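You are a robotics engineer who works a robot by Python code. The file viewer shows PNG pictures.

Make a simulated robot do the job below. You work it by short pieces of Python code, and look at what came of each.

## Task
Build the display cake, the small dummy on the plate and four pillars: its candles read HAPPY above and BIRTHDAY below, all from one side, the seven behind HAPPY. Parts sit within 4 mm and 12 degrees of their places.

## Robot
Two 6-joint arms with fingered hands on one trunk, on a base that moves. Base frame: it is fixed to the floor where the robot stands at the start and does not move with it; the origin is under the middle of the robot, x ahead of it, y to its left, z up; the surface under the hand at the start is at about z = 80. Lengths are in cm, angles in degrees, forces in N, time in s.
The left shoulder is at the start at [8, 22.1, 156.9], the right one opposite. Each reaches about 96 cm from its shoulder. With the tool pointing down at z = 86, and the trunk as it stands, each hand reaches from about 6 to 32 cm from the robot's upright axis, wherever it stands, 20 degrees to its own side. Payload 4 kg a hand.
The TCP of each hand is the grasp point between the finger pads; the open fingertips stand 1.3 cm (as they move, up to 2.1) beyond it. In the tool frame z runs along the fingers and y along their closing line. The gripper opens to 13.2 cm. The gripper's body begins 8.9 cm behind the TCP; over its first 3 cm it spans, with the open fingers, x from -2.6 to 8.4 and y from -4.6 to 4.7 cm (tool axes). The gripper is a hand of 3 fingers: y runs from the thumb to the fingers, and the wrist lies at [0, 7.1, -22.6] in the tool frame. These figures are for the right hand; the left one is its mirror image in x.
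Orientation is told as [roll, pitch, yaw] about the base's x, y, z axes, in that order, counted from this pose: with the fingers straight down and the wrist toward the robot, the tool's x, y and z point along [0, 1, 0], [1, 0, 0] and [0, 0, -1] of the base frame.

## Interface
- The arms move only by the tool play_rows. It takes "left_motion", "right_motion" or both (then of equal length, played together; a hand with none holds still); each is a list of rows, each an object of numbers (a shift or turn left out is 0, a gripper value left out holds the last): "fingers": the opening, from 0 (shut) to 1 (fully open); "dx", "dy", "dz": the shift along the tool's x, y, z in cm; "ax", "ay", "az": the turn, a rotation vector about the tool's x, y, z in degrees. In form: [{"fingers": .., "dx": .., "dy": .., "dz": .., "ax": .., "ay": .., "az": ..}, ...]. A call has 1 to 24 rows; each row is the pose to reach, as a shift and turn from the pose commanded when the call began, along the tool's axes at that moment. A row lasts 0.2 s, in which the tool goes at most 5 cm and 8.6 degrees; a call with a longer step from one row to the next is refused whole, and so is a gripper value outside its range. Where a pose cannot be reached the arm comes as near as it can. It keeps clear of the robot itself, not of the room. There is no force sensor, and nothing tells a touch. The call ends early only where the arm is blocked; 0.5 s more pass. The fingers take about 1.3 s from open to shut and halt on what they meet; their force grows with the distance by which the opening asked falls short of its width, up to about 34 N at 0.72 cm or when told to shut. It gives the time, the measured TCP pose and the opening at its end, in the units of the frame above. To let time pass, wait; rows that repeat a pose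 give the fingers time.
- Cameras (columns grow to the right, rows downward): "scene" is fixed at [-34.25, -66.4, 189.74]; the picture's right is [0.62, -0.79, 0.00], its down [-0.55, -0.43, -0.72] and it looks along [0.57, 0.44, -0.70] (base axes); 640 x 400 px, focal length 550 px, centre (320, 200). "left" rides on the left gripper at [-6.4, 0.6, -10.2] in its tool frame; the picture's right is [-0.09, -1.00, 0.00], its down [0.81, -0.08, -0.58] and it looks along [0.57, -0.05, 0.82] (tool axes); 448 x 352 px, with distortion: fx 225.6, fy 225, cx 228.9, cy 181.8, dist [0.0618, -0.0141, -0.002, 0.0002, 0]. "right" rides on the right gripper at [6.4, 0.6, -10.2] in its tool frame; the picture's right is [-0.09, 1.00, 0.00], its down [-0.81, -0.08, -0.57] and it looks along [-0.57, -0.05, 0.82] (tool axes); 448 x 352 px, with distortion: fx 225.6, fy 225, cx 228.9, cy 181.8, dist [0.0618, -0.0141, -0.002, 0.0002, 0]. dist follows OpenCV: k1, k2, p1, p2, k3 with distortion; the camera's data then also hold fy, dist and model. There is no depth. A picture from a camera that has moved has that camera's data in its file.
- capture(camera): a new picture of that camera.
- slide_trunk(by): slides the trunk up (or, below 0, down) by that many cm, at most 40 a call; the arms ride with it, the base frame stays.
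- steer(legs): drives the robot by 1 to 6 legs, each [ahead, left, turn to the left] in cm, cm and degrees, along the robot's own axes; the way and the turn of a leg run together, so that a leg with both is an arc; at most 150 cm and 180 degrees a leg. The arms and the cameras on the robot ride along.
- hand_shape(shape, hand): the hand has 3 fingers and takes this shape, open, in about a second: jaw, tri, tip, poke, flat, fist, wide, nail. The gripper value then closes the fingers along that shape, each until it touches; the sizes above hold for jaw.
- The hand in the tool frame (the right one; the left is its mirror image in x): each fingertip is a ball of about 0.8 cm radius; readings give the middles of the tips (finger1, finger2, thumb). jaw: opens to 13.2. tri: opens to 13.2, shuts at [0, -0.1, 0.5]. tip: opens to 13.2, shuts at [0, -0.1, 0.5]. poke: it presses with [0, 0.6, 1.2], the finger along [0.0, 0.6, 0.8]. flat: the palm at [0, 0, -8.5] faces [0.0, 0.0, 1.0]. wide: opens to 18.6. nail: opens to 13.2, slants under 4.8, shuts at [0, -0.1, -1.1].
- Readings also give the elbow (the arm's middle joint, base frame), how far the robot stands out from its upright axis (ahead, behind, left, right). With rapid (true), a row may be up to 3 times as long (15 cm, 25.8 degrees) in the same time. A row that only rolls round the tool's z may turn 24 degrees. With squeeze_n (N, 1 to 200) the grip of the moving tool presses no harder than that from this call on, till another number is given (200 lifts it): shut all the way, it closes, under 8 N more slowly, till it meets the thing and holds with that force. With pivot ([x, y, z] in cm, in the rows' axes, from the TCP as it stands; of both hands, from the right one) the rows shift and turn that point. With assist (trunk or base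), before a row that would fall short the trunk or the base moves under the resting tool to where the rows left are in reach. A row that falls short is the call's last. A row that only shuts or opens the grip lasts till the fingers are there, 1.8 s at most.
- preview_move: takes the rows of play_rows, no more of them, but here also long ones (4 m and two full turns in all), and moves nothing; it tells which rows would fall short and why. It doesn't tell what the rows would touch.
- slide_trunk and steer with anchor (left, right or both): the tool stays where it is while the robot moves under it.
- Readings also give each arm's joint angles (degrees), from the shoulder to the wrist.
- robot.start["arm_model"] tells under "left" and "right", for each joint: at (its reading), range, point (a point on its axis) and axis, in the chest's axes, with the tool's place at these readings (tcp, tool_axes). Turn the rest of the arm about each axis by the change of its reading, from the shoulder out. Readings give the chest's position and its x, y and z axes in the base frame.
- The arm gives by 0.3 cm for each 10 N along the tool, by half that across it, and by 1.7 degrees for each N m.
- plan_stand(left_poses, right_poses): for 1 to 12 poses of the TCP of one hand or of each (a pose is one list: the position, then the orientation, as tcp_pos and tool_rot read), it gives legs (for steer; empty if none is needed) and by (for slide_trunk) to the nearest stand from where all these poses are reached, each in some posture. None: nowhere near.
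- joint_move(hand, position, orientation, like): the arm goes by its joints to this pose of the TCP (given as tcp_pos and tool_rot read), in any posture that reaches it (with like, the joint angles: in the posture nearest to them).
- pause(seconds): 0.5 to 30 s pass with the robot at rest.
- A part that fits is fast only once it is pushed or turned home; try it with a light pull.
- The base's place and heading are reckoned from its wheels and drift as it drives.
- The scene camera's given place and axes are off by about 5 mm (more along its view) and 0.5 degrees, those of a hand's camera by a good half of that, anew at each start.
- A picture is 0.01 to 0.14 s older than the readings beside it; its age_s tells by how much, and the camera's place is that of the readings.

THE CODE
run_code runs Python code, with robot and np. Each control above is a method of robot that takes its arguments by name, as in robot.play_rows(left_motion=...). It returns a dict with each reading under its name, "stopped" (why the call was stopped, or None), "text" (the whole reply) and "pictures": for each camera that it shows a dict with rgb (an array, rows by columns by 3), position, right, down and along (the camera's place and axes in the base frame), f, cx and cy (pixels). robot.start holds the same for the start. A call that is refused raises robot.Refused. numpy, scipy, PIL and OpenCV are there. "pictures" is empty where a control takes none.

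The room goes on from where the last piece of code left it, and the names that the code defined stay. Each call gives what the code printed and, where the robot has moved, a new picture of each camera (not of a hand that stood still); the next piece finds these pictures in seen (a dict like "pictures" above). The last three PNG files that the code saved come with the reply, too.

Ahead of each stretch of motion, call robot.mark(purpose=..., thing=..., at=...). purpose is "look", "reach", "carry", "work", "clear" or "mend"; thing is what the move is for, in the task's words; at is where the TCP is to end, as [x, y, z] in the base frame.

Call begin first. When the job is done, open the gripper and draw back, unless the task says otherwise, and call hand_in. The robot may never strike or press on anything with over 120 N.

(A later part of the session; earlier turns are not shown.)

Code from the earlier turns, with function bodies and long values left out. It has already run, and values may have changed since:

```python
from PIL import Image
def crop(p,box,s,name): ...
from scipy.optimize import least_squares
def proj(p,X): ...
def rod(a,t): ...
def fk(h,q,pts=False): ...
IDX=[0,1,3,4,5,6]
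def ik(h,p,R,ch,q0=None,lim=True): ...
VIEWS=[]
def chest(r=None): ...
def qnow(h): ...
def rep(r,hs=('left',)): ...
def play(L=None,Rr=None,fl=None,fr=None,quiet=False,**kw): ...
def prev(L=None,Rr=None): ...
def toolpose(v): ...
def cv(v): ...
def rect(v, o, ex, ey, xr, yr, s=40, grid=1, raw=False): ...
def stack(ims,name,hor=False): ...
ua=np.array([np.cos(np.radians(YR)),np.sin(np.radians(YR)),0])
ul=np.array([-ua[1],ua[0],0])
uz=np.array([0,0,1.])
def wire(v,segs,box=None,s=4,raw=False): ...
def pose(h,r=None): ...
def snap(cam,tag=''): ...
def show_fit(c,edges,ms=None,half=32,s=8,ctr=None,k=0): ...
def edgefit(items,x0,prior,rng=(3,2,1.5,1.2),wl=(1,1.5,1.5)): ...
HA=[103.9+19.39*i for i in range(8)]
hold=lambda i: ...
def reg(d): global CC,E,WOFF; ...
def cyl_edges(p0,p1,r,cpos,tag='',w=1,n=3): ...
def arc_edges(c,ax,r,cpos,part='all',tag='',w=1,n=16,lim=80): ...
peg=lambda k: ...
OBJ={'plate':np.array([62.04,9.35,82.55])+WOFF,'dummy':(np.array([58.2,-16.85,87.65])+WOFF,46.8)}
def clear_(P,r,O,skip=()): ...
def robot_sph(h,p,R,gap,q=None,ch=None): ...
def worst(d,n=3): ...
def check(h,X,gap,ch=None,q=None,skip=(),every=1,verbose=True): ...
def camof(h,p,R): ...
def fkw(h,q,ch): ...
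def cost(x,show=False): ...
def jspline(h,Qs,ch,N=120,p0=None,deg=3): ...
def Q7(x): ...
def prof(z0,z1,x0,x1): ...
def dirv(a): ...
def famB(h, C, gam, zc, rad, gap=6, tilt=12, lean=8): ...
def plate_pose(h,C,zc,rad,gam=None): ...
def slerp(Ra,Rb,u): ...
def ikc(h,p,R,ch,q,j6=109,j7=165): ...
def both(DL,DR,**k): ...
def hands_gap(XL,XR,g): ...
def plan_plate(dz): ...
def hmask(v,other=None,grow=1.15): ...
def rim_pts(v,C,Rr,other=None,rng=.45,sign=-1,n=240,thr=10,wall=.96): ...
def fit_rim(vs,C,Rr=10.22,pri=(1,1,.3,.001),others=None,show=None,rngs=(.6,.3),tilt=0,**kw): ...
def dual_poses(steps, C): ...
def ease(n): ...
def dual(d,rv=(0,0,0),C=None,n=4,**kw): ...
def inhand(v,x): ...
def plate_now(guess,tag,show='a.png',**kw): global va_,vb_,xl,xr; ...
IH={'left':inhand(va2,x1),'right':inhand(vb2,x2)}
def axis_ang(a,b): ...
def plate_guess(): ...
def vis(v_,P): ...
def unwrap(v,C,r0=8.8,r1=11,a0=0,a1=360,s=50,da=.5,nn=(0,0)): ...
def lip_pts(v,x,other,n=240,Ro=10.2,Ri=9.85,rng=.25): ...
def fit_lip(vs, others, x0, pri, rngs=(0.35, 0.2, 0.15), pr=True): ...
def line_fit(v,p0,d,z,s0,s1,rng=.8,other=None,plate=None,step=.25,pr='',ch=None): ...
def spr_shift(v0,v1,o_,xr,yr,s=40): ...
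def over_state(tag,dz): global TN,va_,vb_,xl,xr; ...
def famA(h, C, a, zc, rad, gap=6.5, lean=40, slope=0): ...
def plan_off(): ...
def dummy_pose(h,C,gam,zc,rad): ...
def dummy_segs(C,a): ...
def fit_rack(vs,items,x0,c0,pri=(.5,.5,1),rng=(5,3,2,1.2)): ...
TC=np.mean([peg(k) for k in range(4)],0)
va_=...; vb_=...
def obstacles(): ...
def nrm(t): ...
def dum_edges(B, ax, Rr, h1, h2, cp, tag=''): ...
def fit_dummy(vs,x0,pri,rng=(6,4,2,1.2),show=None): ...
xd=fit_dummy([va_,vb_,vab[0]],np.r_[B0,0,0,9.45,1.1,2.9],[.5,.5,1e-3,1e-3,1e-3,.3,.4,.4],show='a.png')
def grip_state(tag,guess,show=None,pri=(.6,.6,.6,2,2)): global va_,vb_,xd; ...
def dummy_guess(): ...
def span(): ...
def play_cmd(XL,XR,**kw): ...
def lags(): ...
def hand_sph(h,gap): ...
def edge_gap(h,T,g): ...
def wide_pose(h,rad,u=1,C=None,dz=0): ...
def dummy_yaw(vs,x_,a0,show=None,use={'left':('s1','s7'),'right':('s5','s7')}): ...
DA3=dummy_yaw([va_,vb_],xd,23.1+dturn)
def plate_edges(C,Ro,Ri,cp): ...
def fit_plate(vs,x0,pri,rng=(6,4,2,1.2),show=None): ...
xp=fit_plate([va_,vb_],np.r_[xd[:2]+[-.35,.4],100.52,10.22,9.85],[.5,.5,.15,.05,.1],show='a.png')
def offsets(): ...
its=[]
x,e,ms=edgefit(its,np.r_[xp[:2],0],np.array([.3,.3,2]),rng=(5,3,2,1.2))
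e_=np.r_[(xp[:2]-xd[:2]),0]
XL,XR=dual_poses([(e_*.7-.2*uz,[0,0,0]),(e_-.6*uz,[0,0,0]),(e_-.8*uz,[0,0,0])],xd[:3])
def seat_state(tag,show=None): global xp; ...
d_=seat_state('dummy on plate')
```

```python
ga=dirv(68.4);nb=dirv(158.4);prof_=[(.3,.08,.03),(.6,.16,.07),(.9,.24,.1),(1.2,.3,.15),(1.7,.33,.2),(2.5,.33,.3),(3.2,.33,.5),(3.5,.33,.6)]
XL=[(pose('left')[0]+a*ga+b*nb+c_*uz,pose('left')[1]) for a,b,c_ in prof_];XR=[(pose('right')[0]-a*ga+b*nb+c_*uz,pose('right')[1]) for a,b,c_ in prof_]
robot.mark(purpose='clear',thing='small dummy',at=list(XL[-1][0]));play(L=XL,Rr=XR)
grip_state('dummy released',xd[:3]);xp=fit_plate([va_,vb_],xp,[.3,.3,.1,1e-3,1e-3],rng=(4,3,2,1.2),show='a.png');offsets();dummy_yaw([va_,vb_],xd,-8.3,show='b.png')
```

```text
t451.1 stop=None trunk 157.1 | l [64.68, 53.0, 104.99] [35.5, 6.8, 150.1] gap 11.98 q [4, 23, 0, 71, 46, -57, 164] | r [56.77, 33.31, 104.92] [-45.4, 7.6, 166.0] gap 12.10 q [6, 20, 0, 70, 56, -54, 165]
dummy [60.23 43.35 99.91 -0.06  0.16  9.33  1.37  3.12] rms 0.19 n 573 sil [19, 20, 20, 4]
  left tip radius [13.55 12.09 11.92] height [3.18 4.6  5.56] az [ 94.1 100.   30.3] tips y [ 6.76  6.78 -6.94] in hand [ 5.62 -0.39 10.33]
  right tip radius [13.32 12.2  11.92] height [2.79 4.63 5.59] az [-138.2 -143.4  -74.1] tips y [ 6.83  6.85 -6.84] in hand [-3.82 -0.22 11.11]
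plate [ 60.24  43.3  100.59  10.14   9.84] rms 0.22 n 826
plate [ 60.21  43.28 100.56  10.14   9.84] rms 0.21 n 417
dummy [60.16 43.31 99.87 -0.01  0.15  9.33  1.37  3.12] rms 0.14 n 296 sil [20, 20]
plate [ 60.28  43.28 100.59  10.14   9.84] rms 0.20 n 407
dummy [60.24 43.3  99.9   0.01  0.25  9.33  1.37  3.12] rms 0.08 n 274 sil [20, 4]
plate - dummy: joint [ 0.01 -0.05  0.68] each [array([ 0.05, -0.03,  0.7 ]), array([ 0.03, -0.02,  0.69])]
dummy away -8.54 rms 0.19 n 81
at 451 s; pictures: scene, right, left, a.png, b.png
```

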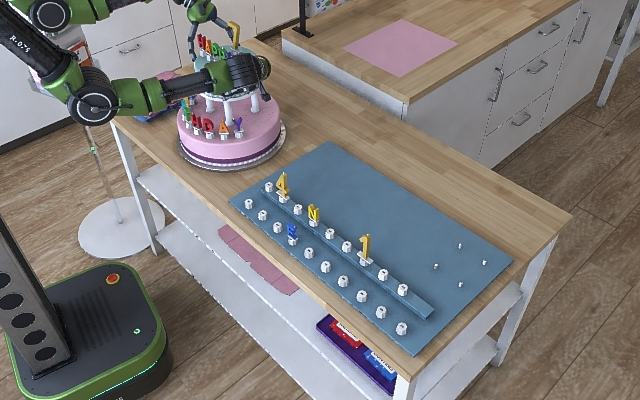

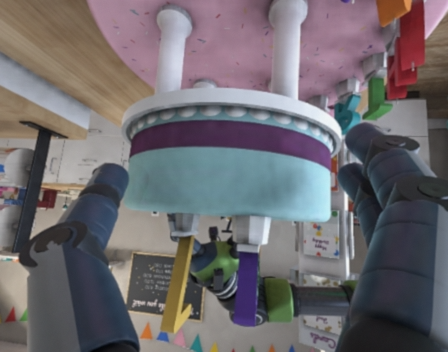

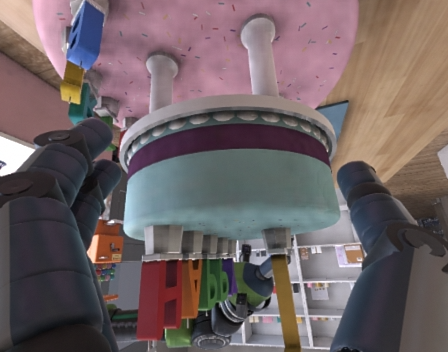

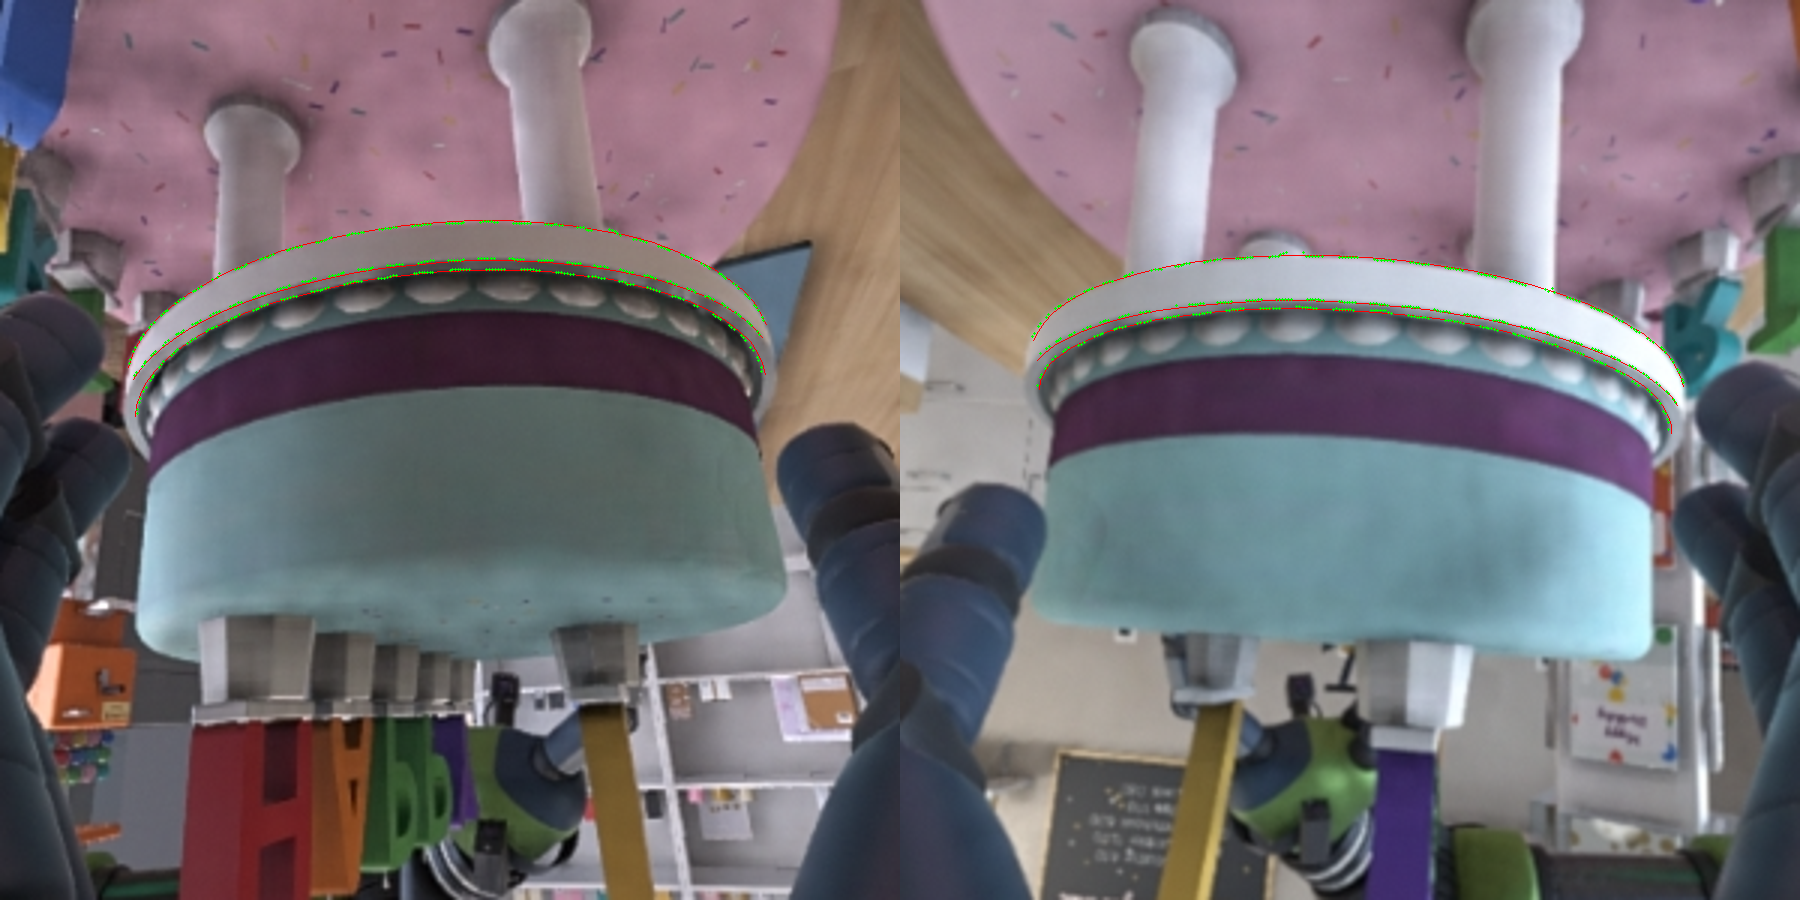

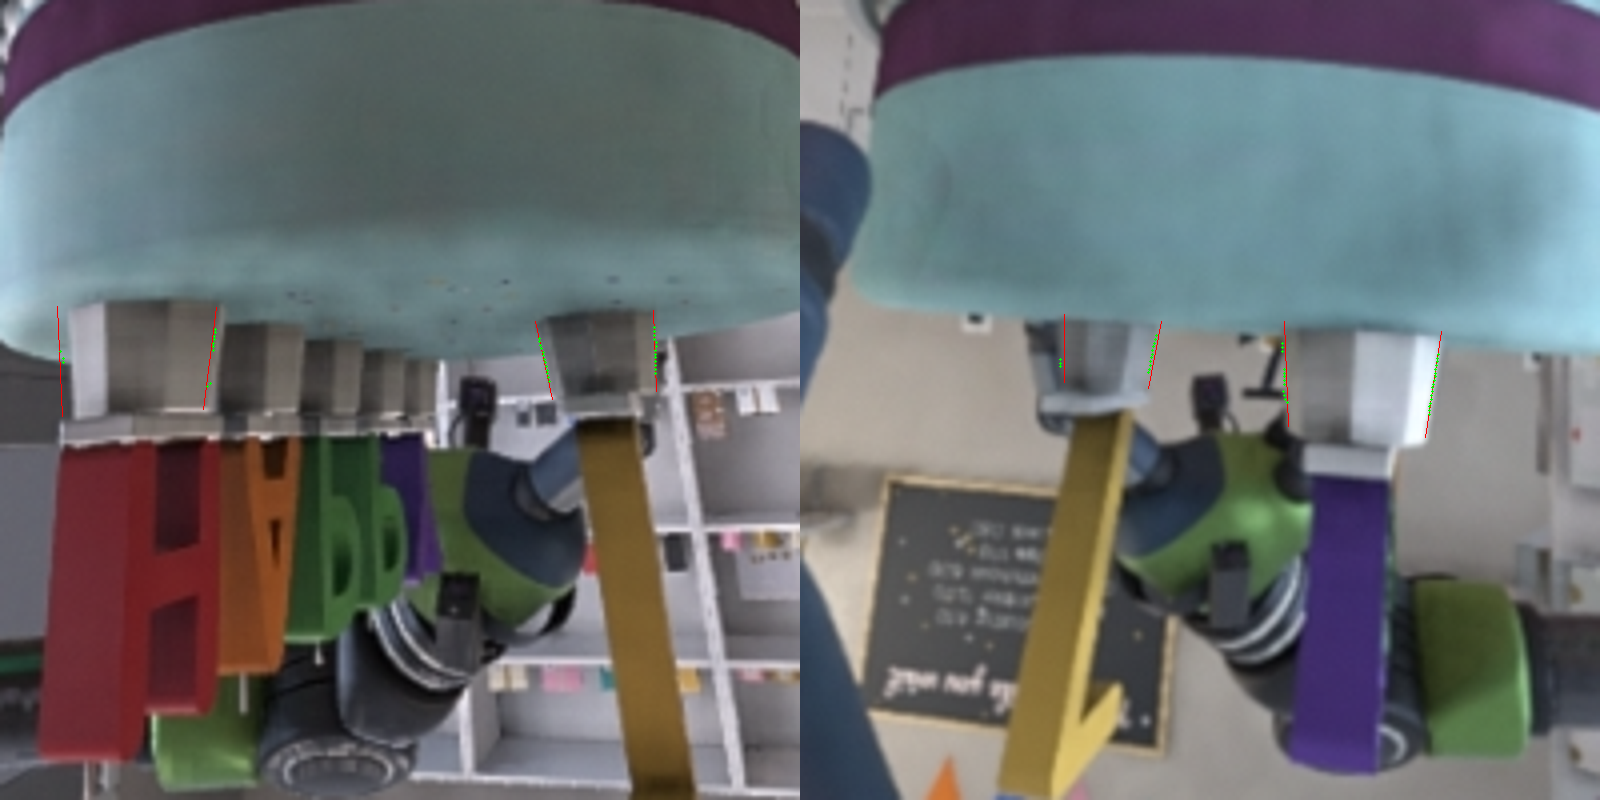

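```python
its=[]
for v_,ks in((va_,(1,3)),(vb_,(0,2))):
    c=cv(v_)
    def md(x,c=c,ks=ks):
        Eg=[];cp=np.array(c['position'])
        for k in ks:
            P=np.r_[x[:2],89.6]+rod(uz,x[2])@((peg(k)-TC)*[1,1,0]);ax=nrm(x[3:5]);Eg+=cyl_edges(P+2*ax,P+7*ax,1.13,cp,'k%d'%k,n=6)+arc_edges(P,ax,1.6,cp,'near','f%d'%k,n=24,lim=85)
        return Eg
    its.append((c,None,md))
x,e,ms=edgefit(its,np.r_[xp[:2],.5,0,0],np.array([.3,.3,2,2,2]),rng=(5,3,2,1.2));print('pillar feet centre, yaw, lean',x.round(2),round(e,2),len(ms),'plate',xp[:2])
reg(x[:2]-TC[:2]);TC=np.mean([peg(k) for k in range(4)],0);OBJ['plate']=np.r_[xp[:2],100.6];OBJ['dummy']=(np.r_[xd[:2],106.95],-8.5);O=obstacles();ch=chest();w0=va_
tgt=np.array([hold(0)+[0,0,3],hold(2)+[0,0,3],hold(5)+[0,0,3],hold(7)+[0,0,3],np.r_[xd[:2],112]-2.8*ua+8*ul,np.r_[xd[:2],112]-2.8*ua-8*ul,np.r_[xd[:2],117]+4*ua])
def cost2(x,h,show=False):
    q=Q7(x);p,R,P_=fk(h,q,True);p=ch[0]+ch[1]@p;R=ch[1]@R;c=camof(h,p,R);cp=np.array(c['position']);d=clear_(*robot_sph(h,p,R,13.2,q,ch),O);uv=proj(c,tgt);pos=lambda a:np.maximum(a,0)
    az=np.degrees(np.arctan2(*(cp-TC)[[1,0]]))%360;s=1 if h=='left' else -1;wr=ch[0]+ch[1]@P_[4];el=ch[0]+ch[1]@P_[3]
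    res=np.r_[pos(12-np.array(list(d.values()))),pos(np.abs(uv[:,0]-228)-95)*.08,pos(40-uv[:,1])*.05,pos(uv[:,1]-290)*.05,(az-(172-s*32))*.15,(cp[2]-108)*.3,pos(20-s*P_[3][1]),(x-qnow(h)[IDX])*.02]
    if show: print(h,x.round(0),'tcp',p.round(1),'cam',cp.round(1),'az %.0f'%az,'uv',uv.min(0).round(0),uv.max(0).round(0),worst(d),'elbow',el.round(0),'wrist',wr.round(0))
    return res
QE={}
for h in IH:
    r=least_squares(cost2,qnow(h)[IDX]+[20,-20,30,10,0,-5],args=(h,),bounds=([-100,-60,10,-160,-105,-160],[100,120,138,160,-15,162]),max_nfev=80);cost2(r.x,h,True);QE[h]=Q7(r.x)
```

```text
pillar feet centre, yaw, lean [60.11 42.68  0.74  2.43  5.55] 0.3 229 plate [60.24 43.3 ]
map offset [-0.46 -1.75  0.  ]
left [  8. -37. 116.  78. -15. 162.] tcp [ 40.   64.5 105.8] cam [ 36.   75.6 104.8] az 126 uv [201.  35.] [329. 209.] L1 14.8 L0 15.0 dummy 16.5 elbow [ -7.  87. 125.] wrist [  3.  85. 119.]
right [ 10. -25. 114.  61. -21. 162.] tcp [ 37.1  33.8 106.1] cam [ 27.4  26.4 107.5] az 206 uv [132.  39.] [300. 232.] L4 12.0 L5 12.2 dummy 13.1 elbow [-14.  48. 122.] wrist [ -4.  42. 117.]
at 451 s; pictures: none, as the robot has not moved
```

```python
def pmd(x,c,ks):
    Eg=[];cp=np.array(c['position'])
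    for k in ks:
        P=np.r_[x[:2],89.6]+rod(uz,x[2])@((peg(k)-TC)*[1,1,0]);ax=nrm(x[3:5]);Eg+=cyl_edges(P+2*ax,P+7*ax,1.13,cp,'k%d'%k,n=6)+arc_edges(P,ax,1.6,cp,'near','f%d'%k,n=24,lim=85)
    return Eg
ims=[]
for v_,ks in((va_,(1,3)),(vb_,(0,2))):
    c=cv(v_);ims.append(wire(v_,[(np.array(e[:2]),(255,0,0)) for e in pmd(np.r_[xp[:2],0,0,0],c,ks)]+[(np.array(e[:2]),(0,0,255)) for e in pmd(x,c,ks)],(120,0,340,115),7))
stack(ims,'a.png')
```

```text
at 451 s; pictures: a.png
```

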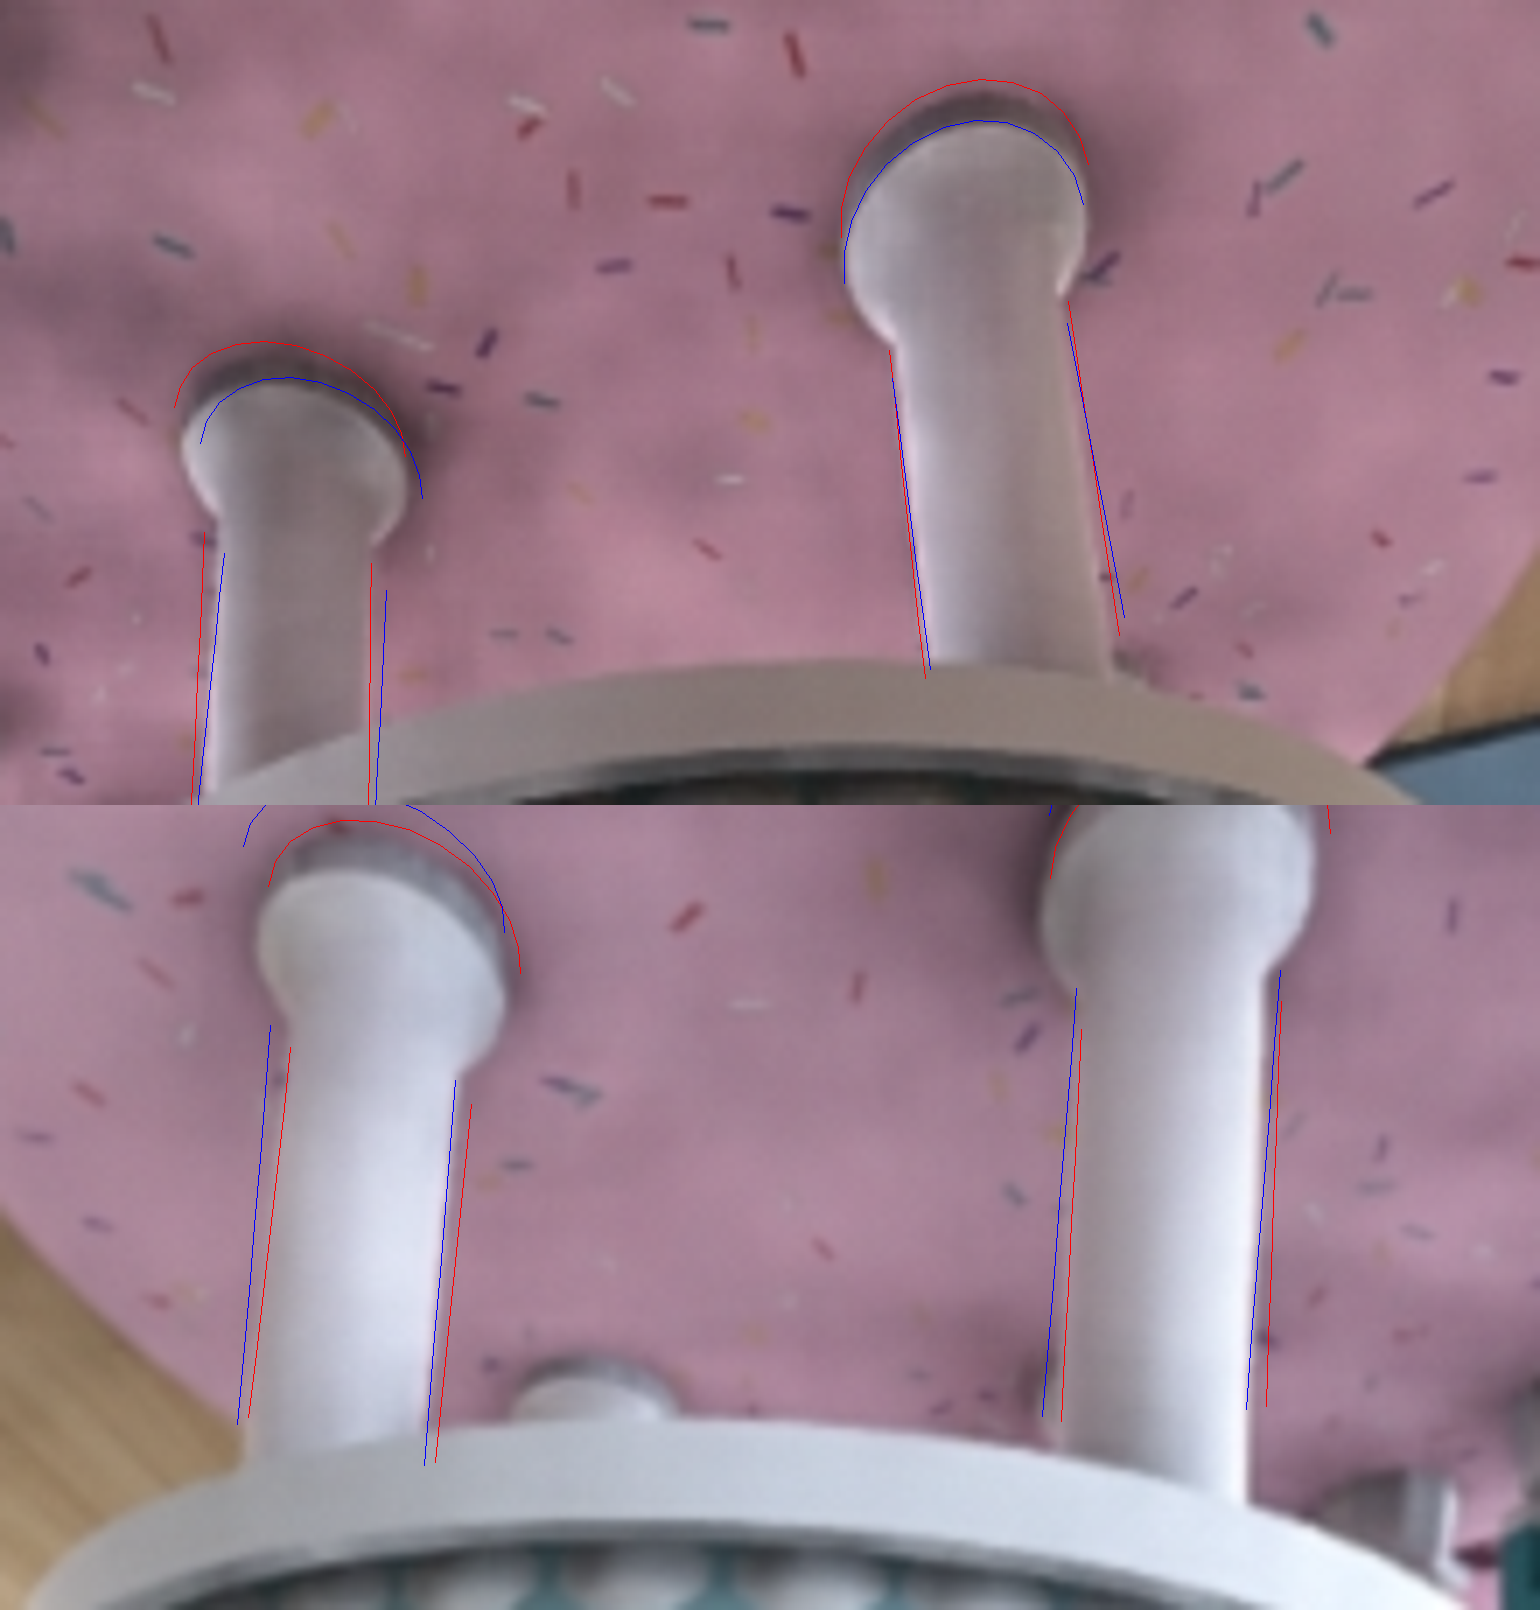

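```python
def pmd2(x,c,ks):
    Eg=[];cp=np.array(c['position'])
    for k in ks:
        P=np.r_[x[:2],89.6]+rod(uz,x[2])@((peg(k)-TC)*[1,1,0]);ax=nrm(x[3:5]);Eg+=cyl_edges(P+2*ax,P+6.3*ax,1.08,cp,'k%d'%k,n=6)+arc_edges(P+x[5]*ax,ax,1.56,cp,'near','f%d'%k,n=24,lim=85)
    return Eg
its=[(cv(v_),None,lambda x,c=cv(v_),ks=ks:pmd2(x,c,ks)) for v_,ks in((va_,(1,3)),(vb_,(0,2)))]
x,e,ms=edgefit(its,np.r_[xp[:2],.7,0,0,.6],np.array([.3,.3,2,2,2,.2]),rng=(3,2,1.2));print('pillar feet centre, yaw, lean, flange',x.round(2),round(e,2),len(ms),'plate',xp[:2])
reg(xp[:2]-TC[:2]);TC=np.mean([peg(k) for k in range(4)],0);O=obstacles();tgt[:4]=[hold(i)+[0,0,3] for i in(0,2,5,7)];Ds=[]
for h,s in(('left',1),('right',-1)):
    r=least_squares(cost2,np.clip(QE[h][IDX],[-99,-20,11,-159,-104,-159],[99,119,137,159,-33,161]),args=(h,),bounds=([-100,-22,10,-160,-105,-160],[100,120,138,160,-32,162]),max_nfev=80);cost2(r.x,h,True);QE[h]=Q7(r.x)
    p0,R0n=pose(h);q0=ik(h,p0,R0n,ch,qnow(h))[0];pe=fkw(h,QE[h],ch)[0];qa=ikc(h,p0+s*5*ga+1.5*uz,R0n,ch,q0);qm=(qa+QE[h])/2;pm=fkw(h,qm,ch)[0];u_=(pm-TC)*[1,1,0];qb=ikc(h,pm+u_/np.linalg.norm(u_)*5+3*uz,fkw(h,qm,ch)[1],ch,qm)
    Ds.append(jspline(h,[q0,qa,qb,QE[h]],ch,p0=(p0,R0n)))
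XL,XR=both(*Ds,v=3.5,w=7,ramp=3)
for h,X in(('left',XL),('right',XR)): Q,W=check(h,X,13.2,every=2)
print(hands_gap(XL,XR,13.2).min(),prev(L=XL,Rr=XR)['text'][:30])
```

```text
pillar feet centre, yaw, lean, flange [60.29 43.21  0.9   0.07  0.2   0.59] 0.23 289 plate [60.24 43.3 ]
map offset [-0.33 -1.13  0.  ]
left [  1. -20.  80. 160. -68.  69.] tcp [ 41.1  58.2 107.5] cam [ 42.1  68.9 102.4] az 125 uv [  69. -152.] [396.  50.] L2 9.4 L3 9.9 L1 11.4 elbow [  3.  86. 121.] wrist [ 10.  84. 112.]
right [ 15. -21. 111.  63. -32. 162.] tcp [ 38.2  33.  106. ] cam [ 29.2  24.6 107.2] az 211 uv [131.  38.] [295. 233.] L5 12.1 dummy 12.3 L4 12.4 elbow [-11.  47. 121.] wrist [ -1.  41. 117.]
0 [ 64.7  53.5 105.1] [  4.  24.  69.  47. -57. 163.] e0.00 el [ 26.  23. -33.] dummy 2.4 D0 3.3 plate 4.0
2 [ 60.9  54.2 104.6] [  6.  19.  73.  58. -60. 154.] e0.00 el [ 23.  24. -34.] dummy -0.9 seven1 4.2 plate 4.2
4 [ 54.8  53.  104.2] [  7.  11.  77.  74. -63. 141.] e0.00 el [ 18.  23. -36.] dummy -1.3 D0 -1.0 D1 -0.1
6 [ 49.3  51.9 104.8] [  6.   4.  80.  91. -64. 128.] e0.00 el [ 14.  23. -37.] dummy 0.7 D1 1.3 D0 1.4
8 [ 45.   51.5 106.2] [  5.  -3.  82. 108. -65. 114.] e0.00 el [  9.  22. -38.] dummy 4.0 L2 5.9 D1 5.9
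10 [ 42.3  52.2 107.7] [  4. -10.  83. 125. -66. 100.] e0.00 el [  5.  22. -38.] L3 8.0 dummy 8.0 L2 8.2
12 [ 41.1  54.2 108.5] [  3. -15.  82. 141. -67.  85.] e0.00 el [  1.  22. -37.] L3 9.1 L2 9.4 D0 10.9
14 [ 41.  57. 108.] [  1. -19.  81. 155. -68.  73.] e0.00 el [ -1.  22. -37.] L2 9.4 L3 9.7 L1 11.7
16 [ 41.1  58.2 107.5] [  1. -20.  80. 160. -68.  69.] e0.00 el [ -2.  22. -36.] L2 9.4 L3 9.9 L1 11.4
0 [ 56.7  33.1 105. ] [  6.  21.  69.  56. -54. 164.] e0.00 el [ 25. -24. -33.] dummy 2.3 plate 3.4 D4 4.2
2 [ 55.6  31.4 105.3] [  8.  20.  70.  57. -55. 163.] e0.00 el [ 24. -24. -34.] dummy 3.7 plate 5.1 D4 5.7
4 [ 53.2  29.6 105.2] [ 11.  16.  76.  57. -56. 163.] e0.00 el [ 21. -25. -35.] dummy 5.5 L6 6.2 L7 6.7
6 [ 50.2  28.9 105. ] [ 14.  10.  83.  58. -54. 163.] e0.00 el [ 18. -25. -36.] L6 6.8 dummy 7.0 D4 7.6
8 [ 47.2  29.  104.8] [ 15.   3.  90.  60. -51. 163.] e0.00 el [ 13. -24. -37.] L6 7.9 D4 8.2 dummy 8.2
10 [ 44.2  29.9 104.9] [ 16.  -4.  97.  61. -47. 163.] e0.00 el [  9. -22. -38.] L5 9.0 D4 9.1 dummy 9.3
12 [ 41.5  31.1 105.3] [ 16. -11. 104.  62. -41. 162.] e0.00 el [  4. -21. -37.] L5 10.1 D4 10.3 dummy 10.4
14 [ 39.1  32.5 105.8] [ 15. -18. 109.  63. -35. 162.] e0.00 el [ -0. -20. -37.] L5 11.5 dummy 11.7 D4 11.9
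16 [ 38.2  33.  106. ] [ 15. -21. 111.  63. -32. 162.] e0.00 el [ -2. -20. -36.] L5 12.1 dummy 12.3 L4 12.4
15.08048284732282 every row is in reach
left fin
at 451 s; pictures: scene
```

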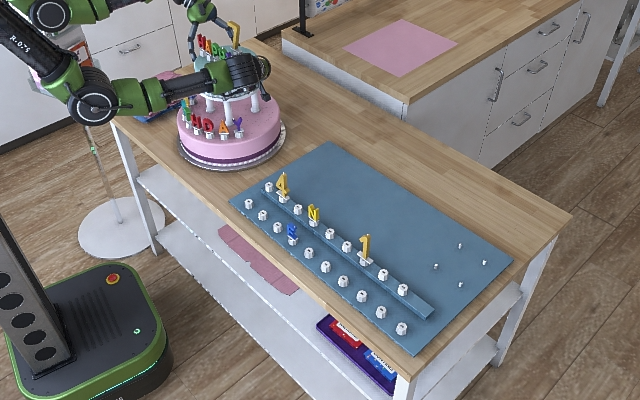

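```python
QE['left']=Q7([14,-21,111,63,-32,162]);Ds=[]
for h,s in(('left',1),('right',-1)):
    p0,R0n=pose(h);q0=ik(h,p0,R0n,ch,qnow(h))[0];qa=ikc(h,p0+s*6*ga+1.5*uz,R0n,ch,q0);qm=(qa+QE[h])/2;pm=fkw(h,qm,ch)[0];u_=(pm-TC)*[1,1,0];qb=ikc(h,pm+u_/np.linalg.norm(u_)*5+3*uz,fkw(h,qm,ch)[1],ch,qm)
    Ds.append(jspline(h,[q0,qa,qb,QE[h]],ch,p0=(p0,R0n)))
XL,XR=both(*Ds,v=3.2,w=7,ramp=3);ok=True
for h,X in(('left',XL),('right',XR)):
    Q,W=check(h,X,13.2,every=2);Q,W=check(h,X[2:],13.2,verbose=False);ok&=min(W.values())>3 and Q[:,6].max()<168
t=prev(L=XL,Rr=XR)['text'];print(ok,hands_gap(XL,XR,13.2).min(),t[:30])
if ok and t.startswith('every row'):
    robot.mark(purpose='clear',thing='display cake',at=list(XL[-1][0]));play(L=XL,Rr=XR,fl=13.2,fr=13.2)
    va_=snap('left','final');vb_=snap('right','final');vs_=snap('scene','final');ims=[]
    for v_ in(va_,vb_):
        cp=np.array(cv(v_)['position']);hv=(TC-cp)*[1,1,0];hv/=np.linalg.norm(hv);ims.append(rect(v_,np.r_[TC[:2],100]-6*hv,np.cross(hv,uz),uz,(-17,17),(-17,17),s=27,grid=0))
    stack(ims,'a.png',True);crop(vs_,(160,15,300,180),7,'b.png')
```

```text
0 [ 64.8  53.4 105.1] [  4.  24.  69.  47. -57. 163.] e0.00 el [ 26.  23. -33.] dummy 2.4 D0 3.2 plate 3.9
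2 [ 64.8  57.2 105.2] [  8.  21.  73.  49. -59. 162.] e0.00 el [ 24.  25. -34.] dummy 4.9 plate 6.3 D0 6.5
4 [ 61.2  61.5 104.5] [ 13.   9.  85.  53. -55. 161.] e0.00 el [ 17.  24. -36.] dummy 7.1 L0 7.6 plate 7.8
6 [ 55.8  63.3 104.5] [ 15.  -4.  98.  58. -47. 161.] e0.00 el [  9.  22. -38.] dummy 8.5 D0 9.1 L1 9.2
8 [ 50.6  64.  105.5] [ 15. -17. 108.  62. -37. 162.] e0.00 el [  1.  20. -37.] D0 10.1 dummy 10.3 L1 11.1
10 [ 48.7  64.2 105.9] [ 14. -21. 111.  63. -32. 162.] e0.00 el [ -2.  20. -36.] D0 11.0 dummy 11.3 L1 12.1
0 [ 56.7  32.9 105. ] [  6.  21.  69.  56. -54. 164.] e0.00 el [ 25. -24. -33.] dummy 2.4 plate 3.6 D4 4.4
2 [ 54.5  30.  105.3] [ 10.  19.  72.  57. -56. 163.] e0.00 el [ 23. -25. -34.] dummy 5.0 L6 6.1 L7 6.3
4 [ 49.4  28.3 104.9] [ 15.   9.  84.  59. -54. 162.] e0.00 el [ 17. -25. -36.] L6 7.2 dummy 7.8 D4 8.2
6 [ 44.1  29.6 104.9] [ 17.  -4.  97.  61. -47. 162.] e0.00 el [  9. -22. -38.] L5 9.2 D4 9.4 L6 9.6
8 [ 39.7  32.  105.7] [ 16. -16. 108.  63. -37. 162.] e0.00 el [  1. -20. -37.] L5 11.1 dummy 11.4 D4 11.5
10 [ 38.2  33.  106. ] [ 15. -21. 111.  63. -32. 162.] e0.00 el [ -2. -20. -36.] L5 12.1 dummy 12.3 L4 12.4
True 17.808307293804408 every row is in reach
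left fin
t453.8 stop=None trunk 156.9 | l [48.71, 64.22, 105.99] [50.6, 19.8, -177.0] gap 13.13 q [14, -21, 0, 112, 63, -33, 162] | r [38.2, 32.99, 106.13] [-50.9, 20.0, 137.5] gap 13.19 q [14, -21, 0, 111, 63, -32, 162]
at 454 s; pictures: scene, right, left, a.png, b.png
```

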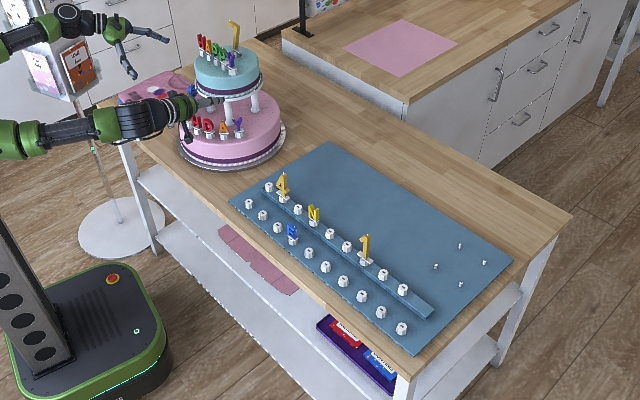

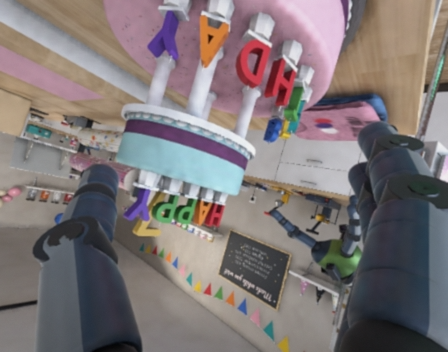

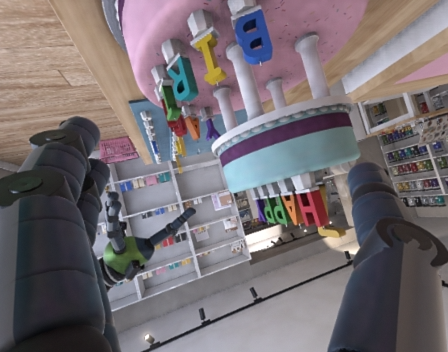

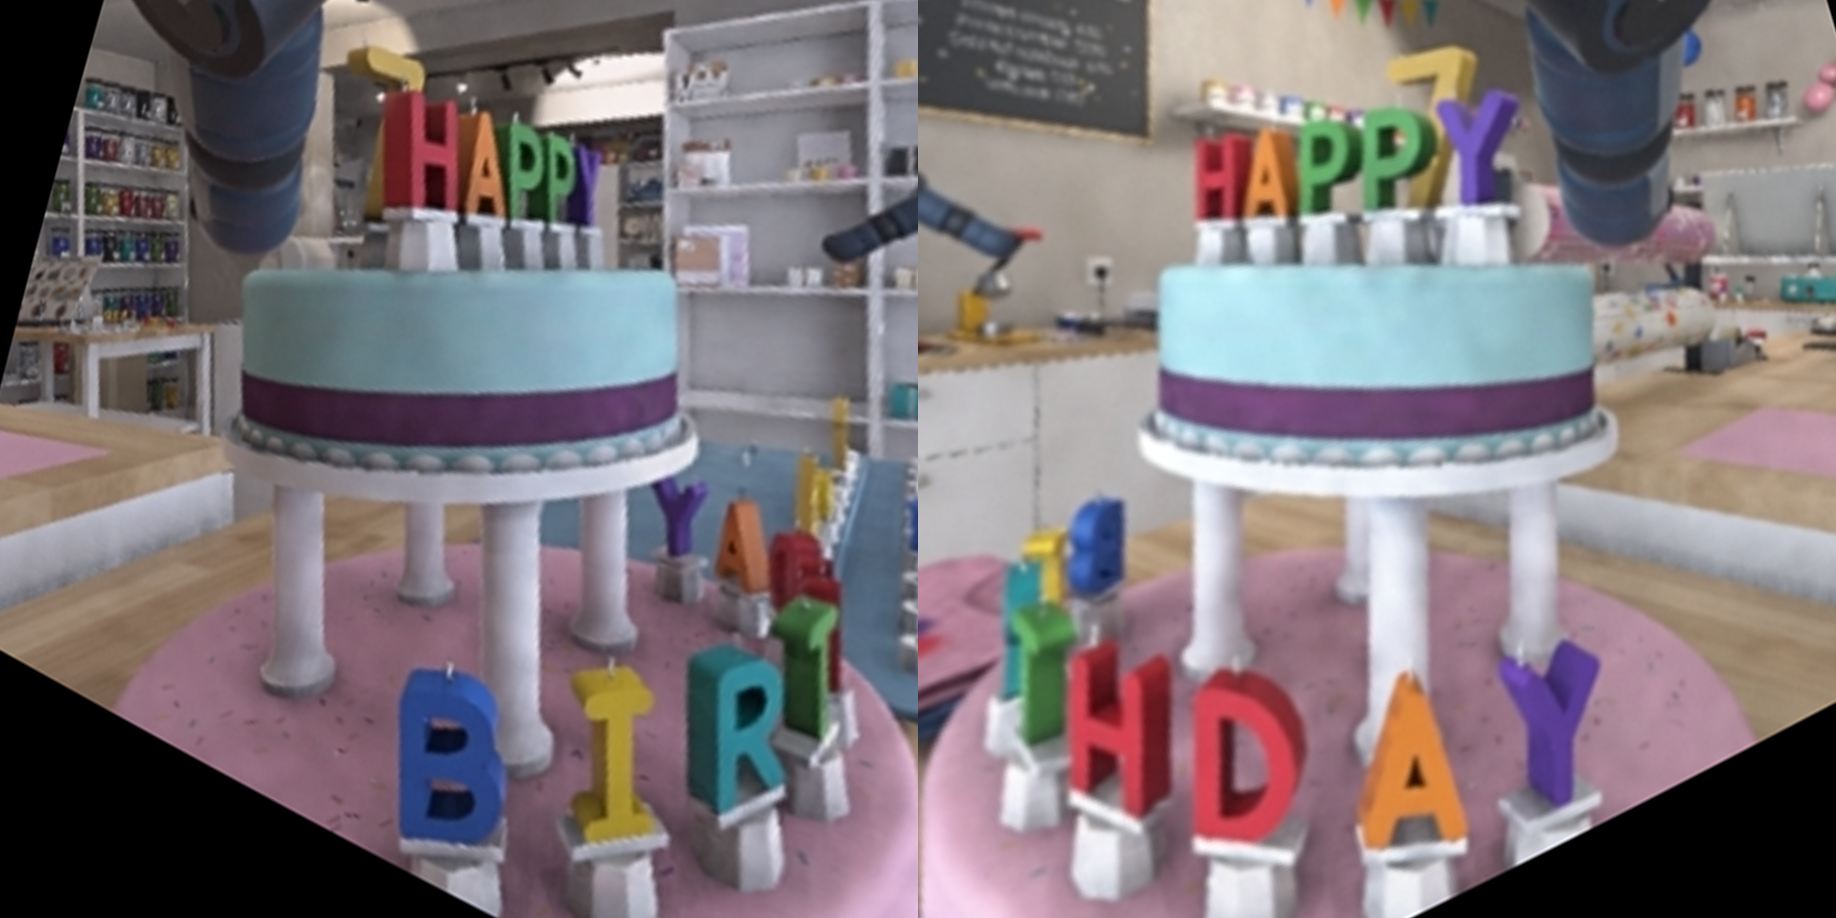

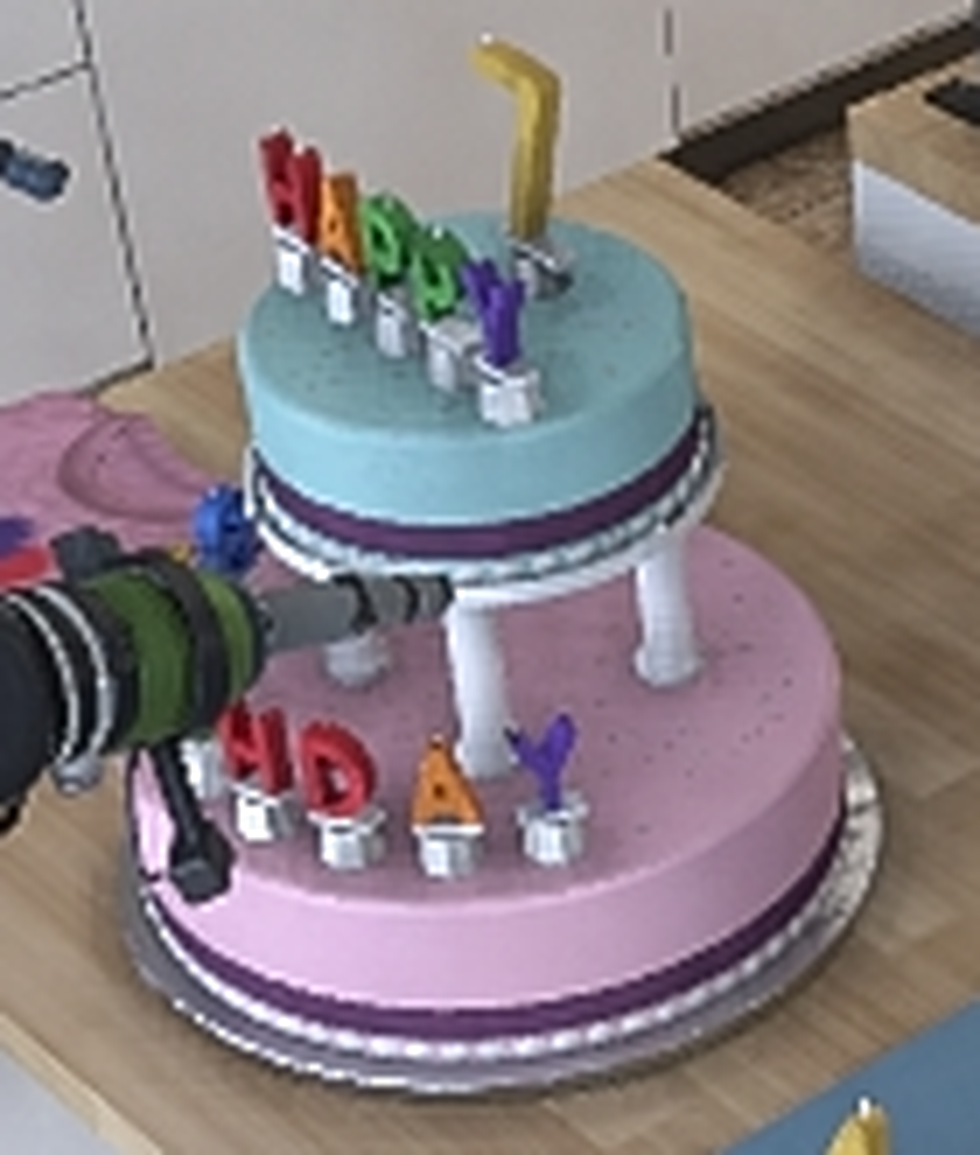

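```python
row=[]
for i in range(8):
    v_=va_ if i<4 else vb_;o=dirv(HA[i]+.9);P=np.r_[TC[:2],0]+rod(uz,.9)@(hold(i)-np.r_[TC[:2],0]);row.append(rect(v_,P+.4*o,np.cross(uz,o),uz,(-2.5,2.5),(-2.2,5.6),s=44))
aw=dirv(-8.5);Cd=np.r_[xd[:2],xd[2]+8.75]
top=[rect(v_,Cd-3.2*aw,np.cross(aw,uz),uz,(-10,10),(-2.2,5.6),s=44) for v_ in(va_,vb_)]
stack([stack(top,'c.png',True),stack(row,'c.png',True)],'a.png')
stack([Image.fromarray(v['rgb']).crop((100,50,540,370)).resize((880,640),Image.BICUBIC) for v in(VIEWS[2],vs_)],'b.png',True)
```

```text
at 454 s; pictures: c.png, a.png, b.png
```

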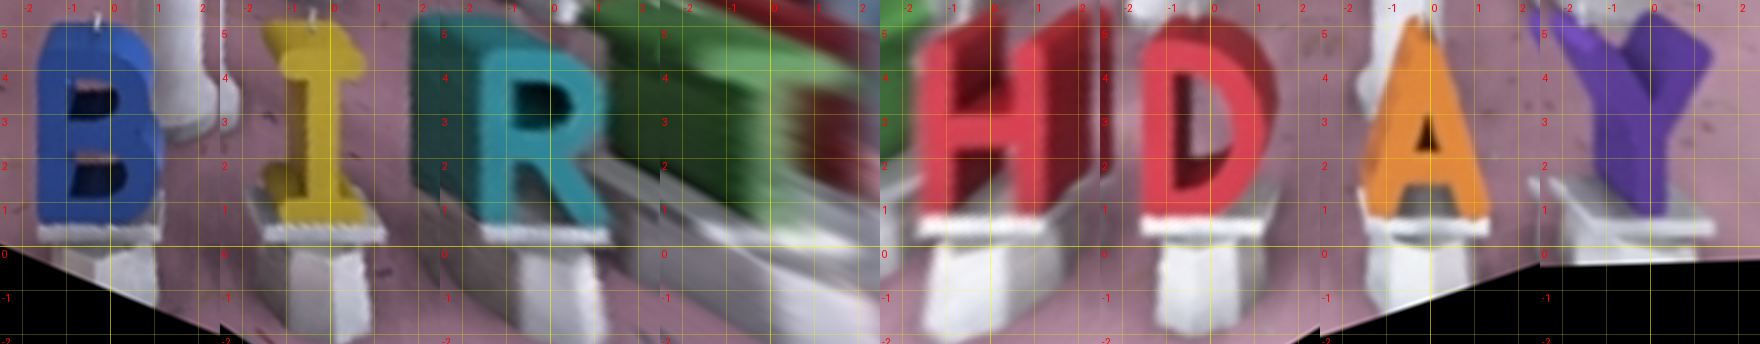

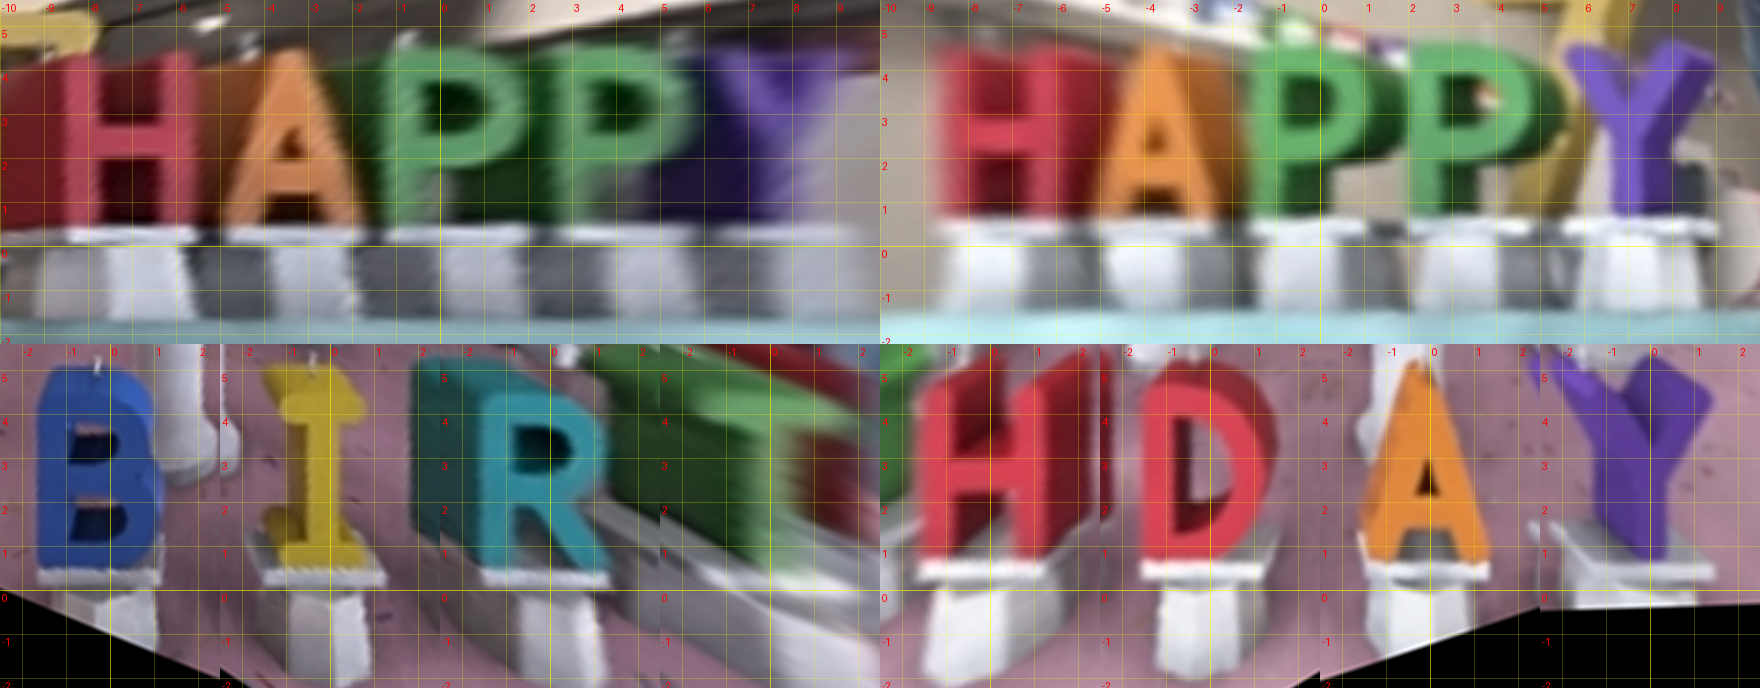

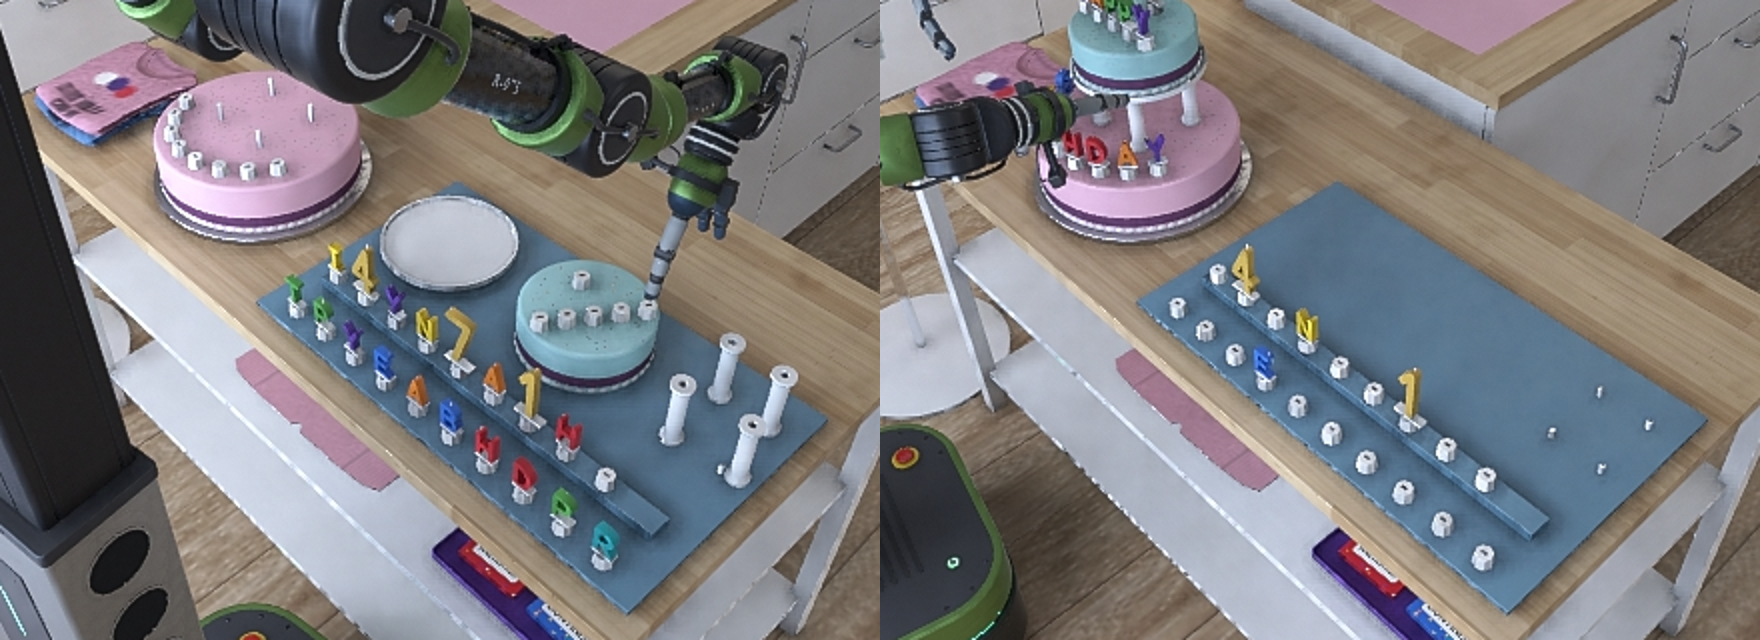

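Request:
hand_in()

```text
Handed in.
```

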